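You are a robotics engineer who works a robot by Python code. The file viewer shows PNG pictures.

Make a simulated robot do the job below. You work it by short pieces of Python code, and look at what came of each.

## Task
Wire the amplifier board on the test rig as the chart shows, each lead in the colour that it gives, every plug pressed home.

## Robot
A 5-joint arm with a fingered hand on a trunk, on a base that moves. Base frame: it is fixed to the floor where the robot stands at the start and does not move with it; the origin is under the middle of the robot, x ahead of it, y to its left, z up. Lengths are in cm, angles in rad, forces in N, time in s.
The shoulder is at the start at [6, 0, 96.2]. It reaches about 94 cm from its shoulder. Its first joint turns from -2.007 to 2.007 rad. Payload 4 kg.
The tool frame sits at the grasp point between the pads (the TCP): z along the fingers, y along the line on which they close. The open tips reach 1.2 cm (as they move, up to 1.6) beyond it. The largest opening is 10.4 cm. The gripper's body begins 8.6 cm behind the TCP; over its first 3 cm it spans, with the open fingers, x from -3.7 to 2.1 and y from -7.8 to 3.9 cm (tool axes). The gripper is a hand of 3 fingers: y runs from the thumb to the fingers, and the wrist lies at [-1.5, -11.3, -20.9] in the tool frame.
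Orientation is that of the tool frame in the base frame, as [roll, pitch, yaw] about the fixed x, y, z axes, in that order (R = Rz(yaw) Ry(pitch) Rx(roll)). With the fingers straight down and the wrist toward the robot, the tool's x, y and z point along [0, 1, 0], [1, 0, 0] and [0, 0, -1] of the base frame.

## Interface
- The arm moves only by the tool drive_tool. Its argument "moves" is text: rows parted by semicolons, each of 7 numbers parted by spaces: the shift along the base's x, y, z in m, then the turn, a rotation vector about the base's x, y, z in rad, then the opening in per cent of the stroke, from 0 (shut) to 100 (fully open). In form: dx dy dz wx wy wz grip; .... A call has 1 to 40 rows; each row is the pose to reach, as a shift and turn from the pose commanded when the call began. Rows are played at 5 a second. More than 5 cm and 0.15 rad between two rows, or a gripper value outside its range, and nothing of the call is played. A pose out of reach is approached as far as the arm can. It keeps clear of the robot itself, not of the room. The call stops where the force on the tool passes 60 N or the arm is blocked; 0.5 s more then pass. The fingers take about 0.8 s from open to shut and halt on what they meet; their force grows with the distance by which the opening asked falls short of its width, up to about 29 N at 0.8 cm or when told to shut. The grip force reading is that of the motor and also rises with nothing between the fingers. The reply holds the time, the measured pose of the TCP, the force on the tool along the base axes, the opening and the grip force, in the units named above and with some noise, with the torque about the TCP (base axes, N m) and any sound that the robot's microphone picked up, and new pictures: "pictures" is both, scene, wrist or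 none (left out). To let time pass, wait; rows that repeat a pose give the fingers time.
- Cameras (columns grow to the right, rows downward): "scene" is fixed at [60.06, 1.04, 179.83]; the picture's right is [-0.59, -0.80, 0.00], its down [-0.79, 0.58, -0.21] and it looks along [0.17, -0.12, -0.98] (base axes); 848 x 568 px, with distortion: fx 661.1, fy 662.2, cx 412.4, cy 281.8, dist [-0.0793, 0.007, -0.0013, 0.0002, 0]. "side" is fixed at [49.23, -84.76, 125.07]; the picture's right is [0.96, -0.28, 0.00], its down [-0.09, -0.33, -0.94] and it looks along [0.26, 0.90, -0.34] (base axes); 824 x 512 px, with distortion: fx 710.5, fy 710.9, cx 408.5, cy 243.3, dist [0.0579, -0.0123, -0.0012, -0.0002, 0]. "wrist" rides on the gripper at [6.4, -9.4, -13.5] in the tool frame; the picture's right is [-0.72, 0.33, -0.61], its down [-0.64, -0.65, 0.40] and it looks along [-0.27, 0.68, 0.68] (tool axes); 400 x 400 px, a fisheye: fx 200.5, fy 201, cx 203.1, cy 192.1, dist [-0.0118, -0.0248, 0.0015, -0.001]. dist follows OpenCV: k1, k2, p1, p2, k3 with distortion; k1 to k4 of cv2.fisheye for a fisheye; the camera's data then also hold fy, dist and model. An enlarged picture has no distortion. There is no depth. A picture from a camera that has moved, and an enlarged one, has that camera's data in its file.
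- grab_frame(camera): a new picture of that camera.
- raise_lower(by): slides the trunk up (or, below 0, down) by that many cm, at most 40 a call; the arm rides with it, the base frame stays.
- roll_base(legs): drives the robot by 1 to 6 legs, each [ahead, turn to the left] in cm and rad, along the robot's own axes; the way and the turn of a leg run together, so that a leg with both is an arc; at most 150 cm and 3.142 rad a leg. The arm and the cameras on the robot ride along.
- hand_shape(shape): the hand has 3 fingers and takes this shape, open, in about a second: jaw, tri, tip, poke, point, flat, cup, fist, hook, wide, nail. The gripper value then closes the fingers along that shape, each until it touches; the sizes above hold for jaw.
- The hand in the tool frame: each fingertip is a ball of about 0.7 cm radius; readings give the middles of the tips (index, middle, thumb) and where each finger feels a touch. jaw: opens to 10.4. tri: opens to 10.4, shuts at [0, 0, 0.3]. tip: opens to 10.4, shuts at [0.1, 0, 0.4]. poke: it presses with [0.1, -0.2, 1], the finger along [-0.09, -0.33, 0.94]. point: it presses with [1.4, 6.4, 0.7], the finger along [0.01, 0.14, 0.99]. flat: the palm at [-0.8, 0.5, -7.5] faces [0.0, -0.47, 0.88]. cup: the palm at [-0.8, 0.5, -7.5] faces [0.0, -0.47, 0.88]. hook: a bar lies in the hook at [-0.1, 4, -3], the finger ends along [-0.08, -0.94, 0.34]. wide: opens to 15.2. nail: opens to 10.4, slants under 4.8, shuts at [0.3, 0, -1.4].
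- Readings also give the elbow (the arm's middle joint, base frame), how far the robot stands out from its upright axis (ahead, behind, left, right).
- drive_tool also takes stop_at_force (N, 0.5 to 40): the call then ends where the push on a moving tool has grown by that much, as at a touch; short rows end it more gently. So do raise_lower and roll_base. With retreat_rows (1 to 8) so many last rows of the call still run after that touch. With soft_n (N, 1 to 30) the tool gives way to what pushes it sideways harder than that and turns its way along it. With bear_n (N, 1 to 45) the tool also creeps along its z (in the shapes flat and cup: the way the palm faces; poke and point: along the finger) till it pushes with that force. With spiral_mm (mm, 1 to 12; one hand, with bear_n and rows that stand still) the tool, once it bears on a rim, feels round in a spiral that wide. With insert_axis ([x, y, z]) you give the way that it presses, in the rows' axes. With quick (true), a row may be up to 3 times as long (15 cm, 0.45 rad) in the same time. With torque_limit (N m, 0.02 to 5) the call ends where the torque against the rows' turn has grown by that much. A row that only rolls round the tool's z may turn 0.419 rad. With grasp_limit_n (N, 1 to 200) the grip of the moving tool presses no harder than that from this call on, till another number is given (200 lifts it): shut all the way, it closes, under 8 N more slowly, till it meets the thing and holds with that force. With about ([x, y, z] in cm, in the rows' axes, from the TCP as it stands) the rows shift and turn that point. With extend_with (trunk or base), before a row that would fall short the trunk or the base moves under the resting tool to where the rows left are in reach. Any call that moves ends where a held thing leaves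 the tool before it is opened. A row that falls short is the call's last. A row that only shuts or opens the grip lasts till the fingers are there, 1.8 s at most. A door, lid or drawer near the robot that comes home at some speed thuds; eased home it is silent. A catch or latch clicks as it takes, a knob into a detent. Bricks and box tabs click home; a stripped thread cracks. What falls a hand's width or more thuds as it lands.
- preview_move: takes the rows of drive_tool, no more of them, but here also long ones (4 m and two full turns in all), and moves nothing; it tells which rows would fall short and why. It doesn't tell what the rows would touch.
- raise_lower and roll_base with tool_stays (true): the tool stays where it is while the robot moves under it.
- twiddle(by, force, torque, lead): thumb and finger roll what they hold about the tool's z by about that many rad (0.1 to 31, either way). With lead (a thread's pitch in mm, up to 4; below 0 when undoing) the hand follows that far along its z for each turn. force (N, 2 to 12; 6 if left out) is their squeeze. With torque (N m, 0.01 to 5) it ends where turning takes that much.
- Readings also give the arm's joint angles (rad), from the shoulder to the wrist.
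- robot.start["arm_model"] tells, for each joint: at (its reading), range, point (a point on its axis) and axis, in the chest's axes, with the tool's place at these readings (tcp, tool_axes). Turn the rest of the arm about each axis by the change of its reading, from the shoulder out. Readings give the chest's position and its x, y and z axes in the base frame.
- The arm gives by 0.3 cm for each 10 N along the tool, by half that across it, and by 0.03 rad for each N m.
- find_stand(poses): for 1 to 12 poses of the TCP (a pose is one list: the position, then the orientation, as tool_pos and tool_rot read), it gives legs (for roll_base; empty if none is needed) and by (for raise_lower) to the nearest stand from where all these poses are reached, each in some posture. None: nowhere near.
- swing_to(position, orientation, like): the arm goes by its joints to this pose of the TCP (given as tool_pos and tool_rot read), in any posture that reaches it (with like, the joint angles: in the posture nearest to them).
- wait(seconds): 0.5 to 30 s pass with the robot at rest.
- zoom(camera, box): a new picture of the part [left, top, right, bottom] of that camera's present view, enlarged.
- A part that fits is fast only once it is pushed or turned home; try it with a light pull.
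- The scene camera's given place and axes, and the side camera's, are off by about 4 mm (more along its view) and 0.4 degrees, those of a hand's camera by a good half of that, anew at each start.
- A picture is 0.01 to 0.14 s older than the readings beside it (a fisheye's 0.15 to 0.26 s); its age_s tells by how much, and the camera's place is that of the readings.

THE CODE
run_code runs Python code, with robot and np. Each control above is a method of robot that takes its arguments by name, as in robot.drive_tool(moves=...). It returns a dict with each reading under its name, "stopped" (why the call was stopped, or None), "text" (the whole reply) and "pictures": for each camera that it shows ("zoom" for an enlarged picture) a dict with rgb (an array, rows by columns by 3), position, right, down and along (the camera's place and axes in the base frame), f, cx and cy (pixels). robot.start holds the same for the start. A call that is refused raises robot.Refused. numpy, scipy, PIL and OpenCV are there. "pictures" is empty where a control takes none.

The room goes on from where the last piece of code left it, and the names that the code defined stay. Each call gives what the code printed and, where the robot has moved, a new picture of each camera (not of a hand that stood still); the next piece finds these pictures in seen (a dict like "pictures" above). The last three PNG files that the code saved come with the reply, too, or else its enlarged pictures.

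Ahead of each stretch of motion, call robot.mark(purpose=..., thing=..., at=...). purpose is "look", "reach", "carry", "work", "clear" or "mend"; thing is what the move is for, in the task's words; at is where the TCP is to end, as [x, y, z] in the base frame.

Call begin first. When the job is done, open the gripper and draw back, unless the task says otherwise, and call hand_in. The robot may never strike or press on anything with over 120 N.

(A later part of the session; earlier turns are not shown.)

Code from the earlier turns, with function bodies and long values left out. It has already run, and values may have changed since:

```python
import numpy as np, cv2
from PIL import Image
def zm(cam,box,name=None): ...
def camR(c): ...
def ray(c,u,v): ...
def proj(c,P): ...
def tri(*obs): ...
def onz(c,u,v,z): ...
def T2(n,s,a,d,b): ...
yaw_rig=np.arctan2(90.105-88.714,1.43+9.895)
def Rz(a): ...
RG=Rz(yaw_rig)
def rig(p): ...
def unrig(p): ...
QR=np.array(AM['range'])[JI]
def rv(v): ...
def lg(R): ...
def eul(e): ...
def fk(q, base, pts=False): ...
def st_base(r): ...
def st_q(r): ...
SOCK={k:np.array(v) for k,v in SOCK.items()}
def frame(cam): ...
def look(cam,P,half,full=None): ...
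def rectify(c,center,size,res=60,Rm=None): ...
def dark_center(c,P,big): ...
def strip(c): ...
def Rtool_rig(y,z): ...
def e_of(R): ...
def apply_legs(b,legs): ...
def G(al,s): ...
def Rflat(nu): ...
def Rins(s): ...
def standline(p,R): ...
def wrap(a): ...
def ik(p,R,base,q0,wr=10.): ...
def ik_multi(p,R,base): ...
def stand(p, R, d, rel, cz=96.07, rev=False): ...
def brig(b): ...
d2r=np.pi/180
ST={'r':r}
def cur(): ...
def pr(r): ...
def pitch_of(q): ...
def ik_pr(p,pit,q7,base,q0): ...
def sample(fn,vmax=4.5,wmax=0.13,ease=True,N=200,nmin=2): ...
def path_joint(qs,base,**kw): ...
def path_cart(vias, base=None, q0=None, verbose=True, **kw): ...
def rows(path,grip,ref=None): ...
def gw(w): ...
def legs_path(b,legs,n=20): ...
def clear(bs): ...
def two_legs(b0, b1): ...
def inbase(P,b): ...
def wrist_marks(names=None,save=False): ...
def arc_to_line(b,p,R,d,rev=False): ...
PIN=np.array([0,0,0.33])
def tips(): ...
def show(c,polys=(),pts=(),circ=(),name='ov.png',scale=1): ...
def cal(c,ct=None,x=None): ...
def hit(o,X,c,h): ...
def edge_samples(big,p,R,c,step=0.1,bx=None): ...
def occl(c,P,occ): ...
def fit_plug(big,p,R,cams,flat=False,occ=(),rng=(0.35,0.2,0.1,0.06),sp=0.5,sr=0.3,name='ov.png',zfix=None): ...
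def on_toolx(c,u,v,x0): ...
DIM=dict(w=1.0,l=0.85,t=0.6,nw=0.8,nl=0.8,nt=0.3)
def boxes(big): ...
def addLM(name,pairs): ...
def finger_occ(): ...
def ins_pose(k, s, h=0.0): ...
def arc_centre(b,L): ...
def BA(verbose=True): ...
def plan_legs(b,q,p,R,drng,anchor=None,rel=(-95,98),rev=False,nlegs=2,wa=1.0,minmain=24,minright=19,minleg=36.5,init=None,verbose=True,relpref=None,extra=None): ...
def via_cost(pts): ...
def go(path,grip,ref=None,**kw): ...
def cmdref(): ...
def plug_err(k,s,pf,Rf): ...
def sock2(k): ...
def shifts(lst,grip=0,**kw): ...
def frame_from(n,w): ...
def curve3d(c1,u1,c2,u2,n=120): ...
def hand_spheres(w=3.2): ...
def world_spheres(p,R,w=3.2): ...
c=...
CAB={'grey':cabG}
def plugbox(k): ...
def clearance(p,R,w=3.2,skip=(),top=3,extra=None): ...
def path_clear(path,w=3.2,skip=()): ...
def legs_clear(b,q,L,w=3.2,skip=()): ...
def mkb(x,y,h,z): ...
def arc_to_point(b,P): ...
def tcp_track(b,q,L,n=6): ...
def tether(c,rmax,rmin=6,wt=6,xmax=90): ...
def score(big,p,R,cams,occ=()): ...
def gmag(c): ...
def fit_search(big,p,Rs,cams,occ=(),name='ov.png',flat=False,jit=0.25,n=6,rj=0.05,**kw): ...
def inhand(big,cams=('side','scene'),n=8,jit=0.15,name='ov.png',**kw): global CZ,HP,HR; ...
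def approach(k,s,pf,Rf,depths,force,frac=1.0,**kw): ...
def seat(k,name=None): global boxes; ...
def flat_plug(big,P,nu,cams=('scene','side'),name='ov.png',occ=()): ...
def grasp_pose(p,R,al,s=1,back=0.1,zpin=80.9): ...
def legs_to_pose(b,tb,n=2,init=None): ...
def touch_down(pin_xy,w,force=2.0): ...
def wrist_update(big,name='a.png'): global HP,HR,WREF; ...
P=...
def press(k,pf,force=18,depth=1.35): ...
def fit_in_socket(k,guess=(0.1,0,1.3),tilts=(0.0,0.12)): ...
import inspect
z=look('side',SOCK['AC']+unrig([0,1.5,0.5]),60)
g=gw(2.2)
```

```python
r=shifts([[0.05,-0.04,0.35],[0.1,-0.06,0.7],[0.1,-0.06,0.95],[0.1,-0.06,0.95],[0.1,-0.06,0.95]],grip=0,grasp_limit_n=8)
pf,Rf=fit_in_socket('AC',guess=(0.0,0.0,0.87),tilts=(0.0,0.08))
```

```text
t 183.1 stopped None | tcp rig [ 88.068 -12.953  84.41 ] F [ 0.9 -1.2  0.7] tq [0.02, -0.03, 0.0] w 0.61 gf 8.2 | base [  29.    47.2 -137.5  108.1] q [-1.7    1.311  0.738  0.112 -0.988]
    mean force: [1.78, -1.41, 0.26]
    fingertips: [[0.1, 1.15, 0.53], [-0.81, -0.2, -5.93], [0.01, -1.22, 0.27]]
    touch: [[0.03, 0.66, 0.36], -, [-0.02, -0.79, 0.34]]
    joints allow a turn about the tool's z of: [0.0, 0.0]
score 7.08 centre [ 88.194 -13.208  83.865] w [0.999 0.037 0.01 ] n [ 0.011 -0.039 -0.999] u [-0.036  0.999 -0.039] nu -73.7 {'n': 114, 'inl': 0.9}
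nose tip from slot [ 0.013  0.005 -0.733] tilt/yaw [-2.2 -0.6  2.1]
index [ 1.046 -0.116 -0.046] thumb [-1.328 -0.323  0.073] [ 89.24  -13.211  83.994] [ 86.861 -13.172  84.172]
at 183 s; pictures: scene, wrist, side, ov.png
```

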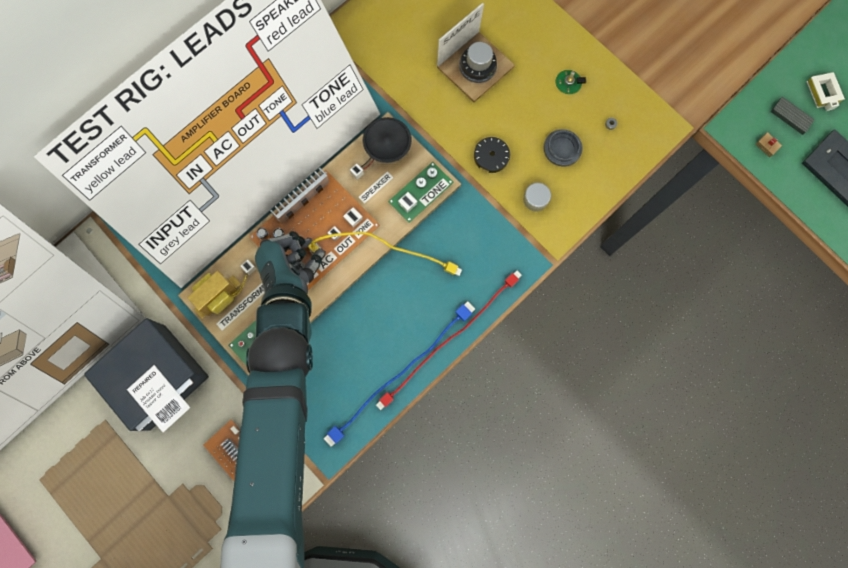

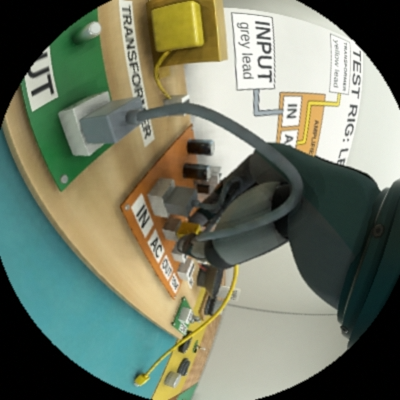

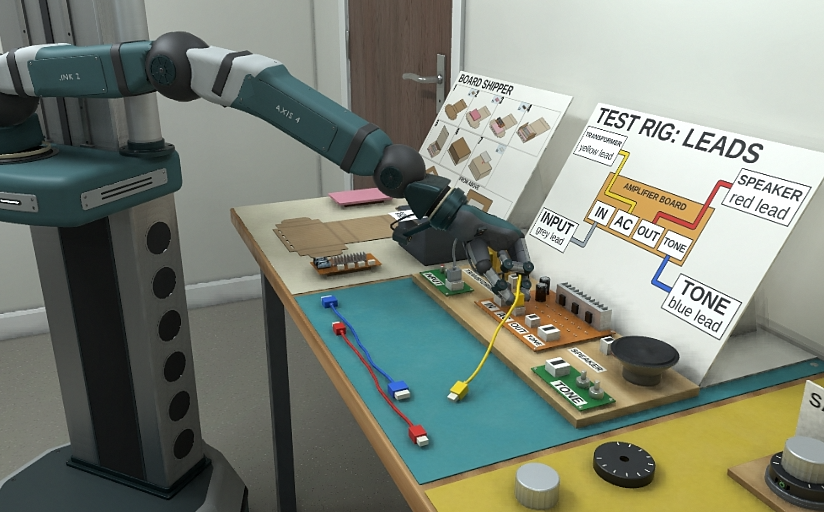

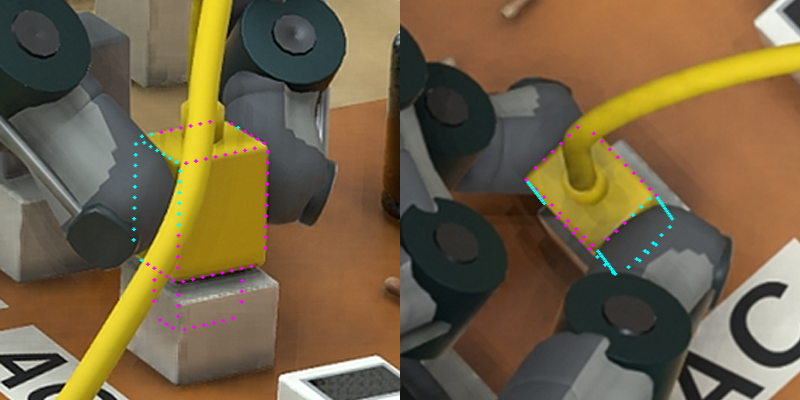

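```python
r=shifts([[0.03,-0.02,0.15],[0.05,-0.04,0.3],[0.05,-0.04,0.3],[0.05,-0.04,0.3]],grip=0)
pf,Rf=fit_in_socket('AC',guess=(0.0,0.0,0.87),tilts=(0.0,0.08))
```

```text
t 184.0 stopped None | tcp rig [ 88.223 -13.083  84.51 ] F [ 0.6 -1.9 -5.3] tq [-0.02, -0.04, -0.01] w 0.6 gf 8.0 | base [  29.1   47.2 -137.5  108.2] q [-1.7    1.307  0.74   0.115 -0.99 ]
    mean force: [0.91, -1.39, -4.3]
    fingertips: [[0.04, 1.1, 0.53], [-0.81, -0.2, -5.93], [0.13, -1.23, 0.31]]
    touch: [[0.06, 0.72, 0.4], -, [0.12, -0.74, 0.32]]
    joints allow a turn about the tool's z of: [0.0, 0.0]
score 7.68 centre [ 88.153 -13.231  83.867] w [0.998 0.024 0.055] n [ 0.056 -0.019 -0.998] u [-0.023  1.    -0.02 ] nu -18.9 {'n': 120, 'inl': 0.94}
nose tip from slot [ 0.045  0.015 -0.729] tilt/yaw [-1.1 -3.2  1.3]
index [ 1.201 -0.195 -0.187] thumb [-1.128 -0.357  0.008] [ 89.345 -13.385  84.132] [ 87.007 -13.244  84.162]
at 184 s; pictures: scene, wrist, side, ov.png
```

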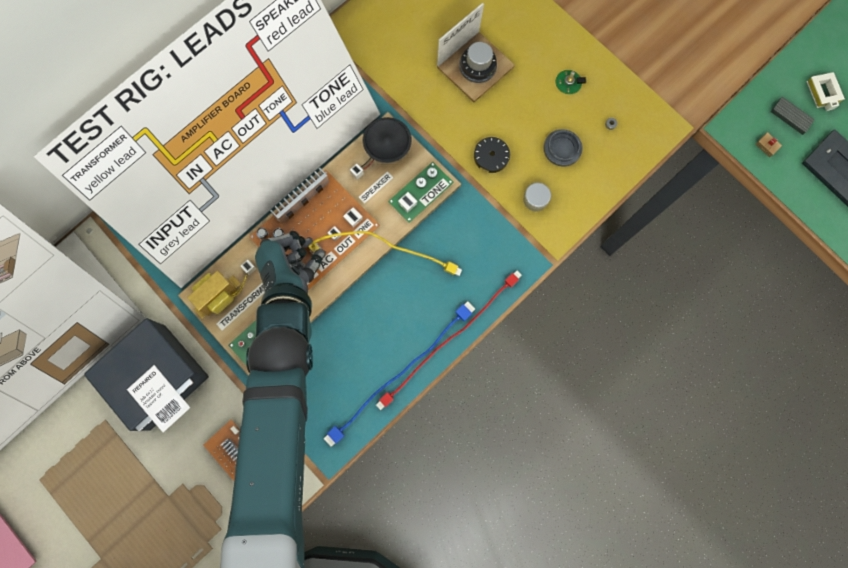

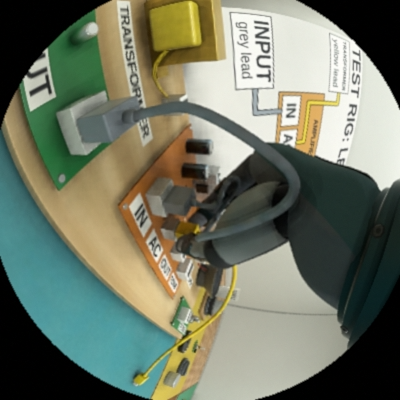

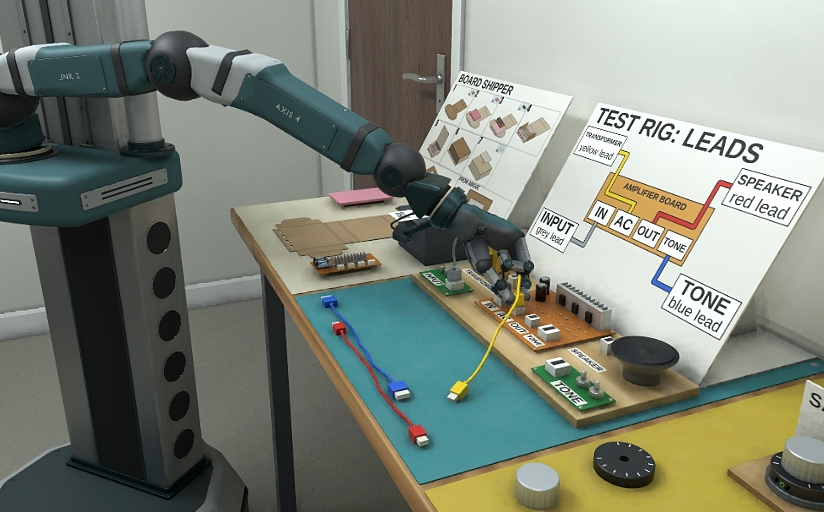

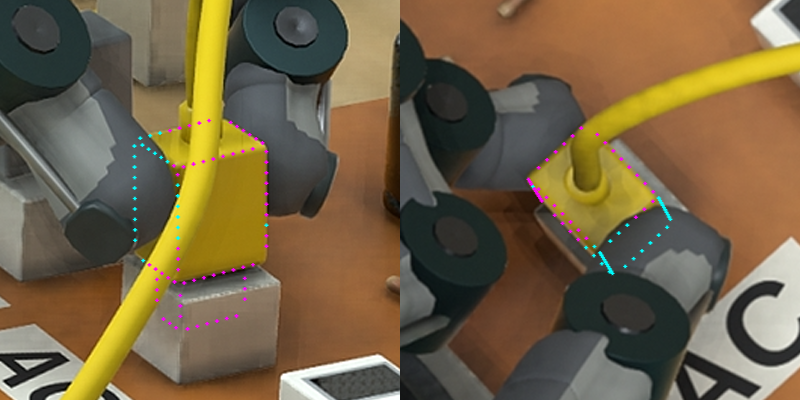

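```python
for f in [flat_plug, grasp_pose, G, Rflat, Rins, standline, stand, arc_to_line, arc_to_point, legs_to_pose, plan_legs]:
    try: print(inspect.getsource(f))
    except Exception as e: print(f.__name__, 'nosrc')
c=frame('scene');P=onz(c,(453,269),80.6);print(rig(P))
```

```text
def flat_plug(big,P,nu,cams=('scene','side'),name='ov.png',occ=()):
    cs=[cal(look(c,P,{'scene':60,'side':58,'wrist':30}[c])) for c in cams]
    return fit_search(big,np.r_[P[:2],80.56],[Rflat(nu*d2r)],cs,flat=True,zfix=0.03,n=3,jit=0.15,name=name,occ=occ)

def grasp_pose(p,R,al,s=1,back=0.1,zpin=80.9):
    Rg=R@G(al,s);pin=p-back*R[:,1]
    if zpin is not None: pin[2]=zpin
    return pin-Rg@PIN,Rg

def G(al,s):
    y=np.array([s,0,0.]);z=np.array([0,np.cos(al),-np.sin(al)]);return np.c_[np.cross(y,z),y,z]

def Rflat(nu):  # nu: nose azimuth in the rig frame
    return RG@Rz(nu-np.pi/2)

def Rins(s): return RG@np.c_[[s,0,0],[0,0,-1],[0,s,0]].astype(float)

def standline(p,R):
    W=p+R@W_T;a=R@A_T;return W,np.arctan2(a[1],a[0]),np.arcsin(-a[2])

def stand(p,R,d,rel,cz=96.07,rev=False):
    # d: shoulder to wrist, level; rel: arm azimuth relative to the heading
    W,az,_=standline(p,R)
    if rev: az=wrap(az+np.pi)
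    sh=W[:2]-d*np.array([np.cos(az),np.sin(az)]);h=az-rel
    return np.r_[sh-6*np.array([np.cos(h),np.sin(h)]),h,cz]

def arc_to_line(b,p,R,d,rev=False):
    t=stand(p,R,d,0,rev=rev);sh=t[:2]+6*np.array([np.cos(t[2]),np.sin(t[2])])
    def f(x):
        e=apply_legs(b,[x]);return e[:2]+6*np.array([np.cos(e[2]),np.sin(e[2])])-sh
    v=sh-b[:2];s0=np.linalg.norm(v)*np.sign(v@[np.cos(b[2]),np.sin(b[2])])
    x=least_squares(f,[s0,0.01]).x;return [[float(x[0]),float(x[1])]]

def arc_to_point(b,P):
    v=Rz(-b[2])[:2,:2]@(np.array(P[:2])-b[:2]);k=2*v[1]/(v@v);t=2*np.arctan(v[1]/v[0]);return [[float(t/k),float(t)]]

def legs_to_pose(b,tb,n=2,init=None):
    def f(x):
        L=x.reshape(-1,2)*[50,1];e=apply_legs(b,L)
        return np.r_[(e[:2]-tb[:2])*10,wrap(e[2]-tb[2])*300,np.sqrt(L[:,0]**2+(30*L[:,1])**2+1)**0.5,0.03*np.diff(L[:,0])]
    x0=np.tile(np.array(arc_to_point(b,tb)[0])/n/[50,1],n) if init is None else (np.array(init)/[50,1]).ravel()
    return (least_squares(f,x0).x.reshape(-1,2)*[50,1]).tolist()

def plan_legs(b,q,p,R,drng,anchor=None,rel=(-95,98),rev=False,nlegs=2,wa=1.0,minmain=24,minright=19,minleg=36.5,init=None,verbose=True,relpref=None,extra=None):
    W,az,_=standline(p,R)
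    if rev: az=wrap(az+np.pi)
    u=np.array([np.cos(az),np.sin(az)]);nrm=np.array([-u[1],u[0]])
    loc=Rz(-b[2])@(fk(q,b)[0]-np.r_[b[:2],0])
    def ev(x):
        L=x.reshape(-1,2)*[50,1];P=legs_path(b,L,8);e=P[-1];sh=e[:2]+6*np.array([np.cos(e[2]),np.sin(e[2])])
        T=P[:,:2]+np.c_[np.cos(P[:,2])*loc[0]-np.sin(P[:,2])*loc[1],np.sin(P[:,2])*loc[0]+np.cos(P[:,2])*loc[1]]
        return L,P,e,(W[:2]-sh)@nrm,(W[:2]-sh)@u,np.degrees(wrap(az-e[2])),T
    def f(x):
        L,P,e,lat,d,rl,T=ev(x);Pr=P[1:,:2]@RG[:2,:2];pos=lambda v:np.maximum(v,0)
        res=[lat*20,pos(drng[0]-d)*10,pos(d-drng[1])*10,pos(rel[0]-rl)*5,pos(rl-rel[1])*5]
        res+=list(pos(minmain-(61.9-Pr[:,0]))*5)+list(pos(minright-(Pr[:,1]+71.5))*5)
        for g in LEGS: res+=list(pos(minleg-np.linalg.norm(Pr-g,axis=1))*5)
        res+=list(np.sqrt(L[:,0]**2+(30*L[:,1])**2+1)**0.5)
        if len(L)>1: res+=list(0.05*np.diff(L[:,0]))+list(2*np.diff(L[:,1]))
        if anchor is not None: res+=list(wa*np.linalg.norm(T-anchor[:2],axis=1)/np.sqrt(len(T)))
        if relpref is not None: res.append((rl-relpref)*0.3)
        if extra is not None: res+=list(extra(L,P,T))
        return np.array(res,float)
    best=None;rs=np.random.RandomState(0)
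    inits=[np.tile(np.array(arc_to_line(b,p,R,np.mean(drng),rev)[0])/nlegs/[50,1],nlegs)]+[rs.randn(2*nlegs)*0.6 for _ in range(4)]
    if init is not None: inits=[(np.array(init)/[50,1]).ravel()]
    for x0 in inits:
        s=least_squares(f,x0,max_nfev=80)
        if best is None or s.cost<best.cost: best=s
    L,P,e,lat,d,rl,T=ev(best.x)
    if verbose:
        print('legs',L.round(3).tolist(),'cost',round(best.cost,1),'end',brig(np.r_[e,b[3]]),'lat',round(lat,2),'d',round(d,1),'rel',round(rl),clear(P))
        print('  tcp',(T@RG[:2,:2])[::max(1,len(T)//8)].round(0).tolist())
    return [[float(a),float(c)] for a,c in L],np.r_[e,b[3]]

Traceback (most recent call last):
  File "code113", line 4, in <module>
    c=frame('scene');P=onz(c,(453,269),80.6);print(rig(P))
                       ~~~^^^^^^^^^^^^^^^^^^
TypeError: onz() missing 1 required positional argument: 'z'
at 184 s; pictures: none, as the robot has not moved
```

```python
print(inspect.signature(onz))
P=onz(c,453,269,80.6);print(rig(P))
pY,RY=flat_plug(False,P,220)
print(rig(pY))
```

```text
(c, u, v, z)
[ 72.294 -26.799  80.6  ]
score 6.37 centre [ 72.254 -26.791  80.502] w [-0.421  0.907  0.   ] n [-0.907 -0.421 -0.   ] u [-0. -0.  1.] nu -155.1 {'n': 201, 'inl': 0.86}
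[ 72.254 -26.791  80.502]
at 184 s; pictures: ov.png
```

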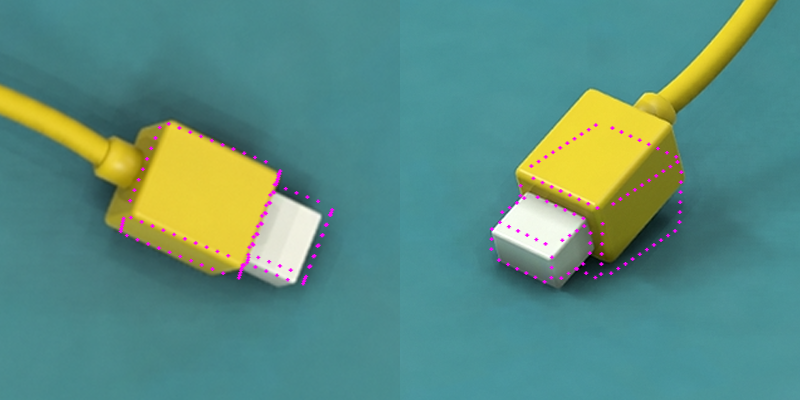

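```python
def free_plug(big,P,nu,pitches=(0,12,25),cams=('scene','side'),occ=(),name='ov.png'):
    cs=[cal(look(c,P,{'scene':60,'side':58,'wrist':30}[c])) for c in cams]
    Rs=[Rflat(nu*d2r)@rv(np.array([-t*d2r,0,0])) for t in pitches]
    p,R=fit_search(big,np.r_[P[:2],80.75],Rs,cs,n=5,jit=0.15,name=name,occ=occ)
    print('pitch down',np.degrees(np.arcsin(-R[2,1])).round(1),'roll',np.degrees(np.arcsin(R[2,0])).round(1));return p,R
pY,RY=free_plug(False,pY,205)
```

```text
score 10.72 centre [ 72.306 -26.668  80.801] w [-0.422  0.907  0.001] n [-0.854 -0.397 -0.335] u [-0.303 -0.143  0.942] nu -155.1 {'n': 277, 'inl': 0.98}
pitch down 19.6 roll 0.1
at 184 s; pictures: ov.png
```

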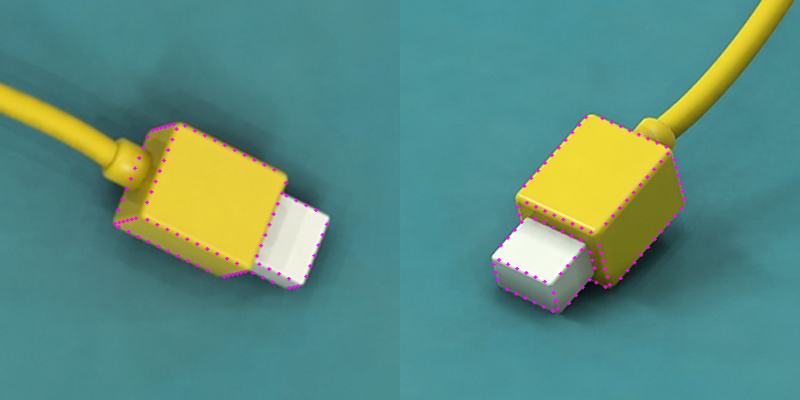

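```python
print(QR)
plugbox('AC')
def cord_model(p0,t0,p1,t1,Lc=23.5,n=30):
    # cubic from p0 (leaving along t0) to p1 (arriving against t1) with the cord's length
    def C(k):
        s=np.linspace(0,1,n)[:,None];a,b_,c_,d=p0,p0+k*t0,p1+k*t1,p1
        return (1-s)**3*a+3*s*(1-s)**2*b_+3*s*s*(1-s)*c_+s**3*d
    ks=np.linspace(1,25,100);ls=[np.linalg.norm(np.diff(C(k),axis=0),axis=1).sum() for k in ks]
    return C(ks[np.argmin(abs(np.array(ls)-Lc))])
Cy=cord_model(pY-RY[:,1]*0.86,-RY[:,1],SOCK['AC']+[0,0,1.75],np.array([0,0,1.]))
a=show(frame('side'),pts=Cy,name=None);b_=show(frame('scene'),pts=Cy,name=None)
Image.fromarray(np.hstack([cv2.resize(a[230:430,400:620],None,fx=3,fy=3),cv2.resize(b_[150:350,280:500],None,fx=3,fy=3)])).save('ov.png')
```

```text
[[-1.955  1.955]
 [-0.314  2.705]
 [ 0.035  2.566]
 [-2.007  2.007]
 [-3.002  3.002]]
at 184 s; pictures: ov.png
```

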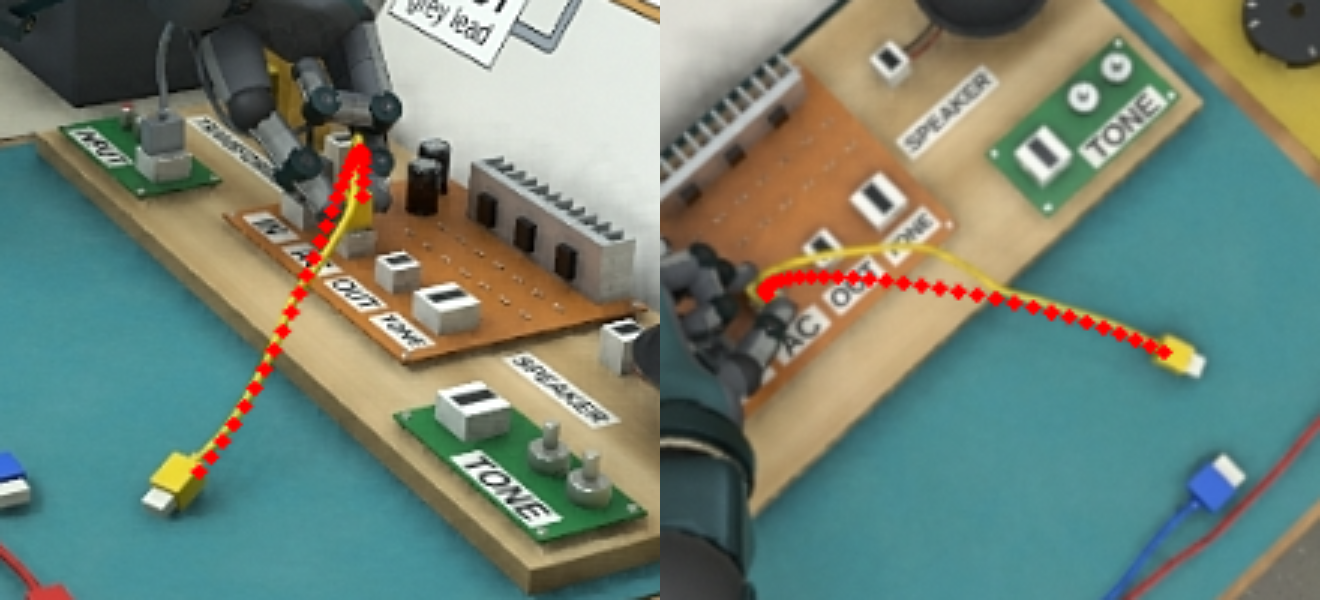

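```python
us=np.array([(200,455),(240,410),(275,345),(315,262),(348,210),(358,170),(359,138),(354,160),(354,195)])/3+[400,230]
uc=np.array([(1165,352),(1100,325),(1040,303),(975,275),(925,250),(850,248),(790,262),(755,280),(757,290)])-[660,0]
uc=uc/3+[280,150]
Cy=curve3d(frame('side'),us-0.33,frame('scene'),uc-0.33)
print((Cy@RG)[::5].round(1))
CAB['yellow']=Cy
p,R,q,b=cur()
for al in (20,25,30,35,40):
    pg,Rg=grasp_pose(pY,RY,al*d2r,1,back=0.15,zpin=None)
    W,az,el=standline(pg,Rg)
    out=[]
    for d in (52,56,60,64):
        tb=stand(pg,Rg,d,40*d2r,108.1,rev=True);o=ik_multi(pg,Rg,tb);out.append((d,brig(tb)[:2].tolist(),o[0].round(2).tolist(),round(o[1],2),round(np.degrees(np.linalg.norm(o[2])),1)))
    print('al',al,'az',round(np.degrees(wrap(az+np.pi-yaw_rig))),'el',round(np.degrees(el)),clearance(pg,Rg,2.8,skip=('table',),top=4))
    for o in out: print('    ',o)
    hp=Rg.T@(pY-pg);hr=Rg.T@RY
    Rt=Rins(1)@hr.T;pt=SOCK['TRANS']+[0,0,DIM['l']]-Rt@hp
    W,az,el=standline(pt,Rt);print('   ins az',round(np.degrees(wrap(az-yaw_rig))),'el',round(np.degrees(el)),rig(W),clearance(pt,Rt,1.4,skip=('sTRANS',),top=5))
```

```text
[[ 73.2 -26.2  81.6]
 [ 75.4 -25.   82.4]
 [ 77.4 -23.7  83.6]
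 [ 79.2 -22.5  85. ]
 [ 81.  -21.4  86.5]
 [ 82.9 -20.4  88. ]
 [ 84.3 -19.   89.7]
 [ 85.7 -16.9  89.5]
 [ 87.3 -14.6  88.4]
 [ 88.1 -13.   86.9]]
al 20 az -19 el 31 [(-1.4, 'cord yellow', 31), (1.8, 'spk', 39), (2.4, 'sTONE2', 35), (2.7, 'pcbT', 29)]
     (52, [40.9, -7.1], [-0.7, 1.04, 1.58, 1.56, -2.03], np.float64(0.0), np.float64(0.0))
     (56, [37.1, -5.8], [-0.7, 1.12, 1.4, 1.67, -2.03], np.float64(0.0), np.float64(0.0))
     (60, [33.3, -4.5], [-0.7, 1.21, 1.18, 1.79, -2.03], np.float64(0.0), np.float64(0.0))
     (64, [29.6, -3.1], [-0.7, 1.34, 0.9, 1.94, -2.03], np.float64(0.0), np.float64(0.0))
   ins az -24 el 49 [ 82.036   1.919 104.449] [(1.8, 'trafo', 24), (1.9, 'wood', 0), (2.3, 'coil', 24), (2.9, 'pcb', 0), (3.1, 'table', 0)]
al 25 az -22 el 34 [(-0.9, 'cord yellow', 13), (3.0, 'spk', 39), (3.2, 'sTONE2', 35), (3.3, 'pcbT', 29)]
     (52, [40.8, -5.6], [-0.7, 1.0, 1.6, 1.51, -2.11], np.float64(0.0), np.float64(0.0))
     (56, [37.0, -4.1], [-0.7, 1.08, 1.42, 1.62, -2.11], np.float64(0.0), np.float64(0.0))
     (60, [33.3, -2.6], [-0.7, 1.18, 1.2, 1.74, -2.11], np.float64(0.0), np.float64(0.0))
     (64, [29.6, -1.1], [-0.7, 1.3, 0.93, 1.89, -2.11], np.float64(0.0), np.float64(0.0))
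   ins az -29 el 46 [ 82.036   3.683 103.861] [(1.6, 'trafo', 24), (1.9, 'wood', 0), (2.1, 'coil', 24), (2.9, 'pcb', 0), (3.1, 'table', 0)]
al 30 az -24 el 37 [(-0.6, 'cord yellow', 13), (3.8, 'wood', 27), (3.9, 'pcbT', 28), (4.0, 'sTONE2', 29)]
     (52, [40.8, -3.7], [-0.7, 0.97, 1.61, 1.47, -2.19], np.float64(0.0), np.float64(0.0))
     (56, [37.2, -2.1], [-0.7, 1.05, 1.43, 1.58, -2.19], np.float64(0.0), np.float64(0.0))
     (60, [33.5, -0.4], [-0.7, 1.15, 1.22, 1.7, -2.19], np.float64(0.0), np.float64(0.0))
     (64, [29.9, 1.2], [-0.7, 1.27, 0.95, 1.84, -2.19], np.float64(0.0), np.float64(0.0))
   ins az -34 el 44 [ 82.036   5.388 103.122] [(1.4, 'trafo', 24), (1.8, 'coil', 24), (1.9, 'wood', 0), (2.9, 'pcb', 0), (3.1, 'table', 0)]
al 35 az -28 el 41 [(-0.4, 'cord yellow', 13), (4.3, 'wood', 26), (4.5, 'pcbT', 27), (4.6, 'sTONE2', 29)]
     (52, [41.1, -1.6], [-0.7, 0.94, 1.63, 1.44, -2.27], np.float64(0.0), np.float64(0.0))
     (56, [37.6, 0.2], [-0.7, 1.02, 1.44, 1.54, -2.27], np.float64(0.0), np.float64(0.0))
     (60, [34.0, 2.1], [-0.7, 1.12, 1.23, 1.65, -2.27], np.float64(0.0), np.float64(0.0))
     (64, [30.5, 3.9], [-0.7, 1.24, 0.97, 1.79, -2.27], np.float64(0.0), np.float64(0.0))
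   ins az -37 el 41 [ 82.036   7.023 102.236] [(1.2, 'trafo', 24), (1.5, 'coil', 24), (1.9, 'wood', 0), (2.5, 'blackbox', 50), (2.9, 'pcb', 0)]
al 40 az -31 el 43 [(-0.1, 'cord yellow', 13), (4.7, 'wood', 26), (5.0, 'pcbT', 27), (5.2, 'sTONE2', 29)]
     (52, [41.8, 0.8], [-0.7, 0.92, 1.64, 1.4, -2.37], np.float64(0.0), np.float64(0.0))
     (56, [38.3, 2.9], [-0.7, 1.0, 1.45, 1.5, -2.37], np.float64(0.0), np.float64(0.0))
     (60, [34.9, 4.9], [-0.7, 1.1, 1.24, 1.62, -2.37], np.float64(0.0), np.float64(0.0))
     (64, [31.5, 7.0], [-0.7, 1.22, 0.98, 1.75, -2.37], np.float64(0.0), np.float64(0.0))
   ins az -40 el 38 [ 82.036   8.574 101.211] [(1.1, 'trafo', 24), (1.3, 'coil', 24), (1.4, 'blackbox', 50), (1.9, 'wood', 0), (2.9, 'pcb', 0)]
at 184 s; pictures: none, as the robot has not moved
```

```python
al=33*d2r
pg,Rg=grasp_pose(pY,RY,al,1,back=0.2,zpin=None)
hp=Rg.T@(pY-pg);hr=Rg.T@RY
Rt=Rins(1)@hr.T;pt=SOCK['TRANS']+[0,0,DIM['l']]-Rt@hp
p,R,q,b=cur()
# retreat pose
pr0=unrig([83,-7.5,96]);qr=ik_pr(pr0,pitch_of(q)+0.25,q[4]-0.3,b,q);print('qr',qr)
for rl in (45,60,75,90):
    print('== rel',rl)
    L,e=plan_legs(b,qr,pg,Rg,(58,62),anchor=unrig([78,-15,0]),wa=0.25,rel=(rl-1,rl+1),rev=True,minleg=35.5)
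    o=ik_multi(pg,Rg,e);print('  q',o[0],round(o[1],2))
    # carry
    qc=ik_pr(unrig([77,-19,92]),2.2,-1.0,e,o[0])
    L2,e2=plan_legs(e,qc,pt,Rt,(58,65),rel=(-95,98),extra=tether(SOCK['AC'],15,7),minleg=35.5)
```

```text
qr [-1.723  0.92   1.056  0.435 -1.29 ]
== rel 45
legs [[-5.143, 0.504], [50.271, 0.671]] cost 98.6 end [ 32.4   2.1 -70.2 108.2] lat 0.01 d 62.0 rel 44 {'main': 29.5, 'right': 73.6, 'legR': 85.6, 'legL': 35.5}
  tcp [[83.0, -7.0], [90.0, 1.0], [97.0, 10.0], [102.0, 19.0], [105.0, 30.0], [105.0, 30.0], [105.0, 30.0], [104.0, 31.0], [104.0, 31.0]]
  q [-0.767  1.189  1.1    1.737 -2.238] 0.0
legs [[23.969, 0.144], [-66.216, -0.78]] cost 14146.7 end [  35.6   44.4 -106.6  108.2] lat 1.99 d 57.9 rel 71 {'main': 19.8, 'right': 51.7, 'legR': 61.9, 'legL': 32.3}
  tcp [[77.0, -19.0], [80.0, -23.0], [83.0, -27.0], [86.0, -31.0], [89.0, -34.0], [79.0, -28.0], [71.0, -20.0], [64.0, -10.0], [59.0, 1.0]]
== rel 60
legs [[-7.206, 0.82], [51.183, 0.094]] cost 131.2 end [ 33.9   2.4 -85.1 108.2] lat 0.01 d 62.1 rel 59 {'main': 28.0, 'right': 73.9, 'legR': 85.5, 'legL': 35.5}
  tcp [[83.0, -7.0], [94.0, 6.0], [102.0, 21.0], [107.0, 38.0], [109.0, 56.0], [109.0, 45.0], [109.0, 34.0], [109.0, 23.0], [110.0, 12.0]]
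  q [-1.028  1.19   1.098  1.738 -2.238] 0.0
legs [[22.295, 0.239], [-63.444, -0.696]] cost 5405.7 end [  39.9   42.8 -111.3  108.2] lat 0.96 d 54.0 rel 75 {'main': 22.0, 'right': 52.2, 'legR': 63.3, 'legL': 28.6}
  tcp [[77.0, -19.0], [79.0, -22.0], [81.0, -25.0], [83.0, -27.0], [85.0, -30.0], [79.0, -23.0], [74.0, -14.0], [71.0, -5.0], [69.0, 5.0]]
== rel 75
legs [[17.473, 1.513], [30.89, -0.861]] cost 177.9 end [  35.4    2.4 -100.1  108.2] lat 0.01 d 62.1 rel 74 {'main': 25.9, 'right': 73.9, 'legR': 85.0, 'legL': 38.4}
  tcp [[83.0, -7.0], [97.0, 13.0], [102.0, 37.0], [98.0, 61.0], [86.0, 82.0], [99.0, 62.0], [108.0, 40.0], [113.0, 16.0], [111.0, -8.0]]
  q [-1.29   1.19   1.098  1.738 -2.238] 0.0
legs [[33.377, 0.674], [-74.711, -1.035]] cost 5968.8 end [  42.1   41.4 -120.8  108.2] lat 0.94 d 52.4 rel 85 {'main': 19.8, 'right': 41.5, 'legR': 52.5, 'legL': 26.9}
  tcp [[77.0, -19.0], [79.0, -20.0], [82.0, -21.0], [84.0, -21.0], [86.0, -21.0], [81.0, -15.0], [76.0, -9.0], [74.0, -1.0], [73.0, 7.0]]
== rel 90
legs [[56.026, 2.011], [-1.239, -1.622]] cost 200.0 end [  36.9    1.9 -115.2  108.2] lat 0.01 d 62.1 rel 89 {'main': 24.5, 'right': 72.4, 'legR': 83.1, 'legL': 38.4}
  tcp [[83.0, -7.0], [95.0, 14.0], [96.0, 38.0], [84.0, 60.0], [64.0, 73.0], [90.0, 57.0], [107.0, 32.0], [114.0, 2.0], [108.0, -28.0]]
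  q [-1.553  1.189  1.099  1.738 -2.238] 0.0
legs [[51.748, 1.089], [-93.492, -1.356]] cost 8793.3 end [  44.6   39.4 -130.5  108.2] lat 1.18 d 50.2 rel 95 {'main': 17.3, 'right': 24.4, 'legR': 35.9, 'legL': 25.5}
  tcp [[77.0, -19.0], [77.0, -20.0], [78.0, -20.0], [78.0, -21.0], [79.0, -21.0], [75.0, -14.0], [73.0, -7.0], [74.0, 1.0], [78.0, 9.0]]
at 184 s; pictures: none, as the robot has not moved
```

```python
print((CAB['grey']@RG)[::5].round(1))
p,R,q,b=cur()
tb=stand(pg,Rg,63,51*d2r,b[3],rev=True);og=ik_multi(pg,Rg,tb);print(brig(tb),og[0])
bb=rig(np.r_[b[:2],0]);be=-57*d2r
pe=unrig([bb[0]+46*np.cos(be),bb[1]+46*np.sin(be),95])
zt=R[:,2]
vias=[(p-zt*2.0+[0,0,0.3],pitch_of(q),q[4]),(p-zt*6+[0,0,2.0],pitch_of(q)+0.05,q[4]),(unrig([78,-3,97]),pitch_of(q)+0.6,q[4]-0.3),(pe,pitch_of(og[0])-0.25,og[0][4])]
path=path_cart(vias);qe=ST['qend'];print(len(path),qe,ST['Qs'].min(0),ST['Qs'].max(0))
print([ (i,clearance(P,Q,2.4,skip=('pAC','sAC','yellow'),top=2)) for i,(P,Q) in enumerate(path[:12:2])])
L,e=plan_legs(b,qe,pg,Rg,(62.5,63.5),anchor=unrig([65,0,0]),wa=0.25,rel=(49,53),rev=True,minleg=35.5)
print(legs_clear(b,qe,L,2.8))
```

```text
[[ 88.2  -9.6  85.3]
 [ 88.6 -10.1  87.6]
 [ 88.4 -11.6  89.5]
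 [ 86.8 -12.7  90.7]
 [ 84.4 -12.3  90.8]
 [ 83.2 -10.5  90. ]
 [ 83.1  -8.2  89.5]
 [ 83.6  -5.8  89.2]
 [ 83.8  -3.5  88.5]
 [ 83.9  -1.9  87. ]]
[ 32.2   2.7 -77.2 108.2] [-0.89   1.22   1.034  1.772 -2.238]
19 [-1.617  0.768  1.356  1.653 -2.238] [-1.743  0.768  0.725  0.084 -2.238] [-1.617  1.317  1.356  1.653 -0.99 ]
[(0, [(-0.8, 'cord grey', 27), (1.7, 'pIN', 21)]), (1, [(2.3, 'cord grey', 20), (6.1, 'pIN', 0)]), (2, [(4.6, 'cord grey', 0), (9.6, 'pINPUT', 0)]), (3, [(6.4, 'cord grey', 0), (10.5, 'pINPUT', 0)]), (4, [(9.7, 'cord grey', 2), (12.1, 'pINPUT', 2)]), (5, [(13.7, 'cord grey', 16), (14.1, 'blackbox', 6)])]
legs [[7.657, 0.856], [37.883, 0.231]] cost 50.4 end [ 31.5   2.9 -75.2 108.2] lat 0.0 d 63.5 rel 49 {'main': 30.4, 'right': 74.4, 'legR': 86.6, 'legL': 38.4}
  tcp [[54.0, 9.0], [60.0, 13.0], [66.0, 19.0], [69.0, 26.0], [72.0, 34.0], [73.0, 27.0], [74.0, 20.0], [75.0, 14.0], [77.0, 7.0]]
((8.6, 'blackbox', 20), 15)
at 184 s; pictures: none, as the robot has not moved
```

```python
robot.mark(purpose="clear",thing="yellow plug in AC socket",at=pe.tolist())
pre=[(p+[0,0,-0.35],R),(p+[0,0,-0.35],R),(p-zt*1.2,R)]
g=gw(2.4)
r=go(pre+path,[0,g,g]+[g]*3+[gw(2.9)]*(len(path)-3))
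p,R,q,b=cur()
L,e=plan_legs(b,q,pg,Rg,(62.5,63.5),anchor=unrig([65,0,0]),wa=0.25,rel=(49,53),rev=True,minleg=35.5)
robot.mark(purpose="reach",thing="yellow lead's free plug",at=fk(q,e)[0].tolist())
r=pr(robot.roll_base(legs=L))
seat('AC',name='s1.png');seat('IN',name='s2.png')
pY,RY=free_plug(False,pY,205,pitches=(10,20))
```

```text
t 189.6 stopped None | tcp rig [53.814  8.473 95.17 ] F [0.2 1.  0.3] tq [-0.04, 0.01, 0.0] w 2.73 gf 0.1 | base [  29.    47.2 -137.5  108.2] q [-1.613  0.768  1.349  1.66  -2.243]
    fingertips: [[-0.05, 2.11, 0.44], [-0.87, -0.42, -4.71], [-0.02, -2.27, 0.33]]
    joints allow a turn about the tool's z of: [0.0, 0.0]
legs [[7.632, 0.858], [37.988, 0.229]] cost 50.5 end [ 31.5   2.9 -75.2 108.2] lat 0.0 d 63.5 rel 49 {'main': 30.4, 'right': 74.4, 'legR': 86.6, 'legL': 38.5}
  tcp [[54.0, 8.0], [60.0, 13.0], [66.0, 19.0], [70.0, 26.0], [72.0, 34.0], [73.0, 27.0], [74.0, 20.0], [75.0, 14.0], [77.0, 7.0]]
t 194.3 stopped None | tcp rig [77.697  8.018 95.15 ] F [ 0.5 -0.2  0.2] tq [0.0, -0.01, 0.0] w 2.73 gf 0.0 | base [ 31.9   3.5 -74.9 108.1] q [-1.613  0.766  1.351  1.66  -2.241]
    fingertips: [[-0.05, 2.11, 0.44], [-0.87, -0.42, -4.71], [-0.02, -2.27, 0.33]]
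score 7.54 centre [ 88.143 -13.259  83.886] w [ 0.999 -0.01   0.031] n [ 0.031 -0.001 -1.   ] u [ 0.01   1.    -0.001] nu -1.6 {'n': 186, 'inl': 0.97}
AC nose tip from slot [-0.005  0.017 -0.712] tilt/yaw [-0.  -1.8 -0.6]
score 6.25 centre [88.12  -9.425 83.825] w [0.998 0.006 0.061] n [ 0.061 -0.021 -0.998] u [-0.005  1.    -0.021] nu -18.7 {'n': 224, 'inl': 0.83}
IN nose tip from slot [ 0.035  0.024 -0.771] tilt/yaw [-1.2 -3.5  0.3]
score 10.41 centre [ 72.307 -26.669  80.799] w [-0.422  0.906  0.001] n [-0.854 -0.398 -0.334] u [-0.303 -0.142  0.942] nu -155.0 {'n': 276, 'inl': 0.99}
pitch down 19.5 roll 0.0
at 194 s; pictures: scene, wrist, side, s1.png, s2.png, ov.png
```

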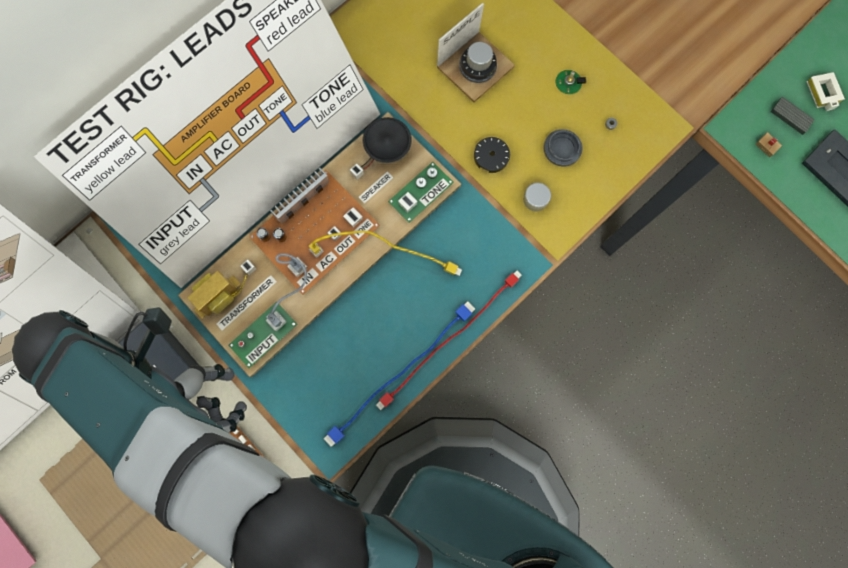

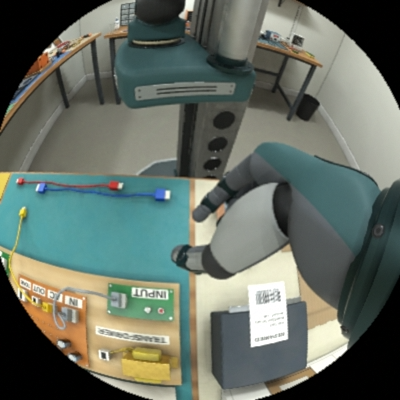

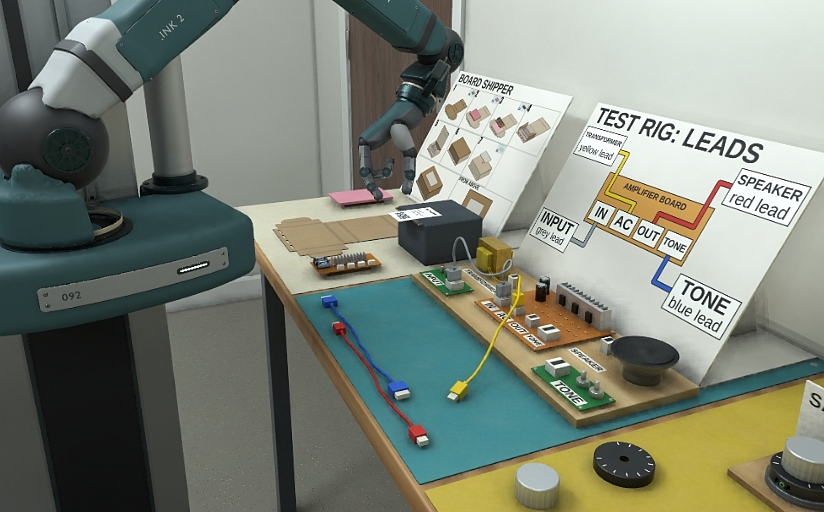

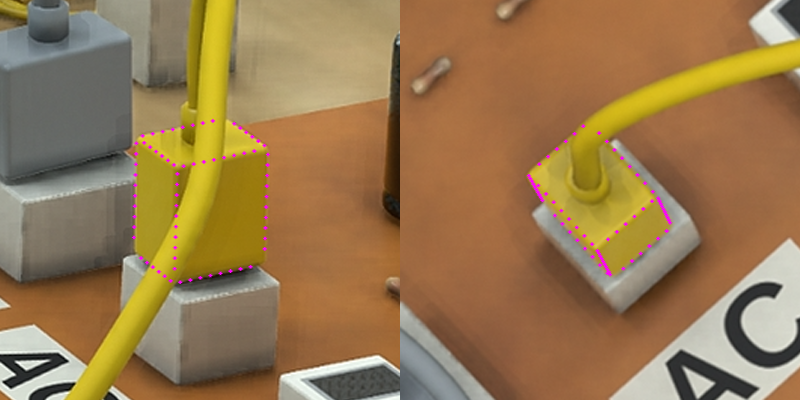

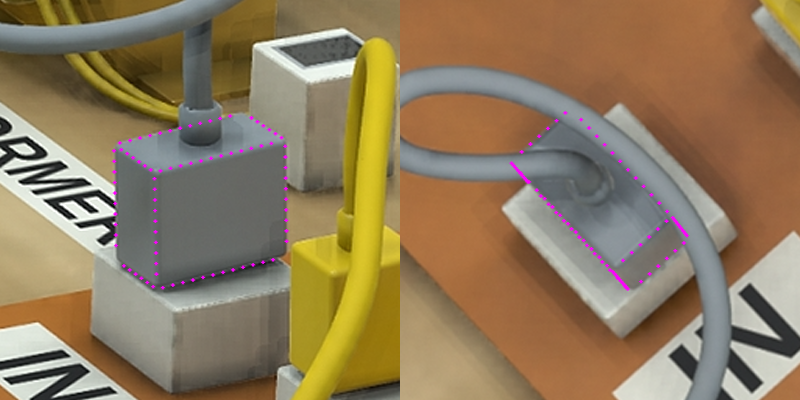

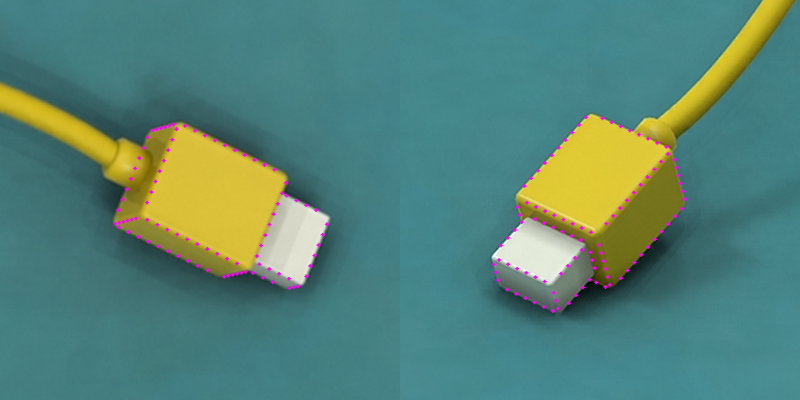

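```python
p,R,q,b=cur()
pg,Rg=grasp_pose(pY,RY,al,1,back=0.28,zpin=None);print('pin',rig(pg+Rg@PIN))
ph=pg+[0,0,2.5]
path=path_cart([(unrig([74.5,-18,92]),None),(pg+unrig([0,0.6,5.5]),Rg),(ph,Rg)])
print(len(path),path_clear(path,2.8,skip=('table',)),ST['qend'])
robot.mark(purpose="reach",thing="yellow lead's free plug",at=pg.tolist())
r=go(path,gw(2.7))
T=tips();print(rig(T[0]),rig(T[2]),rig((T[0]+T[2])/2))
p2,R2=free_plug(False,pY,205,pitches=(10,20),occ=finger_occ())
```

```text
pin [ 72.547 -26.557  80.893]
via [ 72.729 -25.873  86.655] q [-0.846  1.115  1.069  1.842 -2.24 ] err 0.0 [ 0.1 -0.1 -0.1]
via [ 72.729 -26.473  83.655] q [-0.834  1.183  1.025  1.818 -2.247] err 0.0 [ 0.4 -0.2 -0.6]
11 ((1.8, 'cord yellow', 13), 10) [-0.834  1.183  1.025  1.818 -2.247]
t 197.0 stopped None | tcp rig [ 72.773 -26.902  83.67 ] F [-0.1  0.4 -0.9] tq [0.03, 0.01, 0.02] w 2.62 gf 0.1 | base [ 31.9   3.5 -74.9 108.1] q [-0.831  1.192  1.007  1.827 -2.243]
    fingertips: [[-0.02, 1.97, 0.32], [-0.87, -0.42, -4.71], [0.18, -2.2, 0.3]]
    joints allow a turn about the tool's z of: [0.0, 0.0]
[ 71.804 -25.176  83.414] [ 73.376 -29.042  83.529] [ 72.59  -27.109  83.472]
score 5.75 centre [ 72.299 -26.685  80.812] w [-0.405  0.914 -0.   ] n [-0.855 -0.379 -0.355] u [-0.324 -0.144  0.935] nu -156.1 {'n': 155, 'inl': 0.99}
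pitch down 20.8 roll -0.0
at 197 s; pictures: scene, wrist, side, ov.png
```

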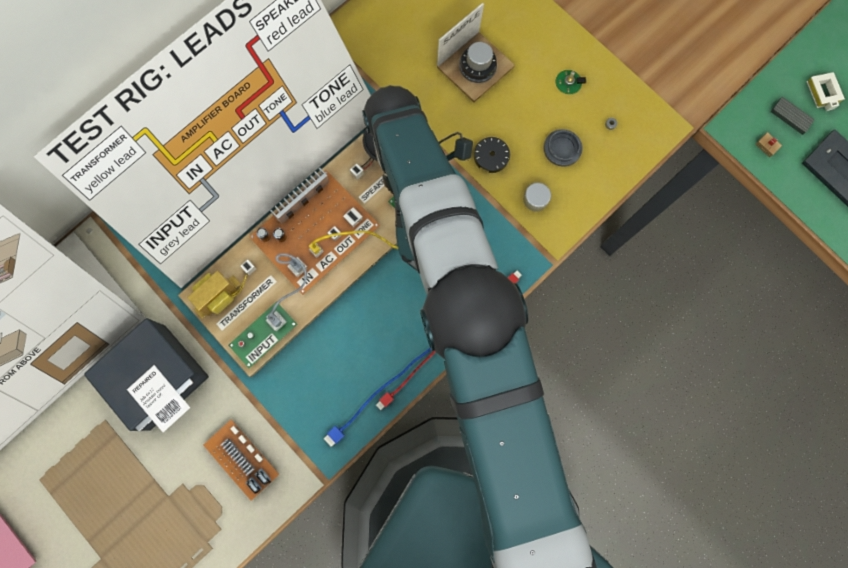

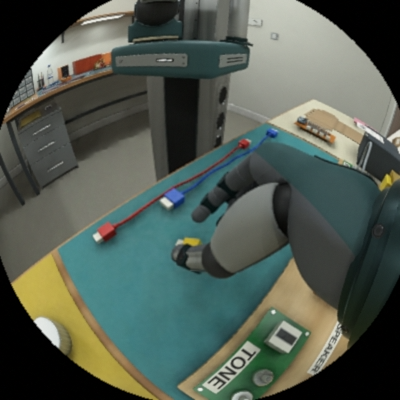

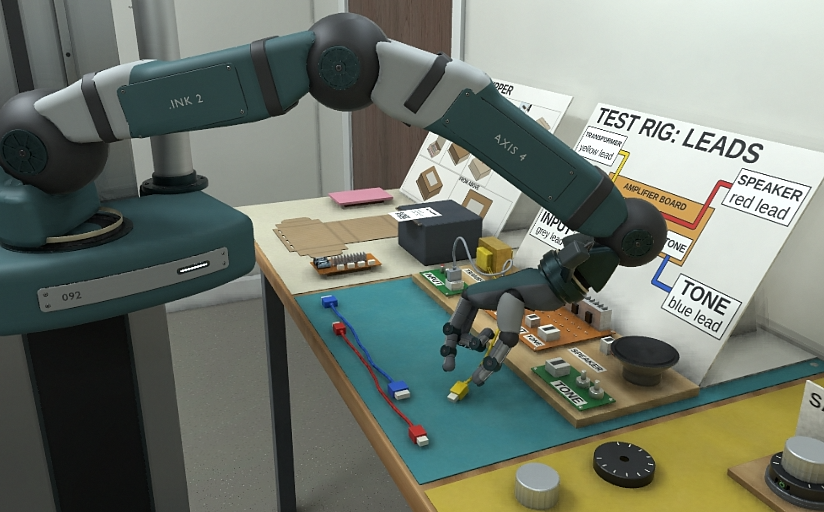

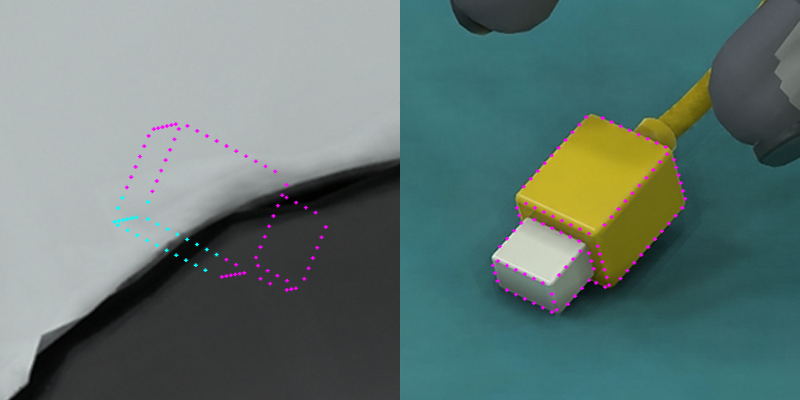

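```python
T=tips();mid=(T[0]+T[2])/2
zs=cal(look('side',(mid+pY)/2,60));zw=cal(look('wrist',(mid+pY)/2,60))
def edges(big,p,R):
    w=1.0 if big else 0.7;E=[]
    V=[np.array([a*w,b_*DIM['l'],c_*DIM['t']]) for a in(-1,1) for b_ in(-1,1) for c_ in(-1,1)]
    for i in range(8):
        for j in range(i):
            if (abs(V[i]-V[j])>1e-6).sum()==1: E.append((p+R@V[i],p+R@V[j]))
    return E
a=show(zs,polys=edges(False,pY,RY),circ=[(T[0],0.7),(T[2],0.7)],name=None)
b_=show(zw,polys=edges(False,pY,RY),circ=[(T[0],0.7),(T[2],0.7)],name=None)
h=a.shape[0];b_=cv2.resize(b_,(int(b_.shape[1]*h/b_.shape[0]),h))
Image.fromarray(np.hstack([a,b_])).save('ov.png')
```

```text
at 197 s; pictures: ov.png
```

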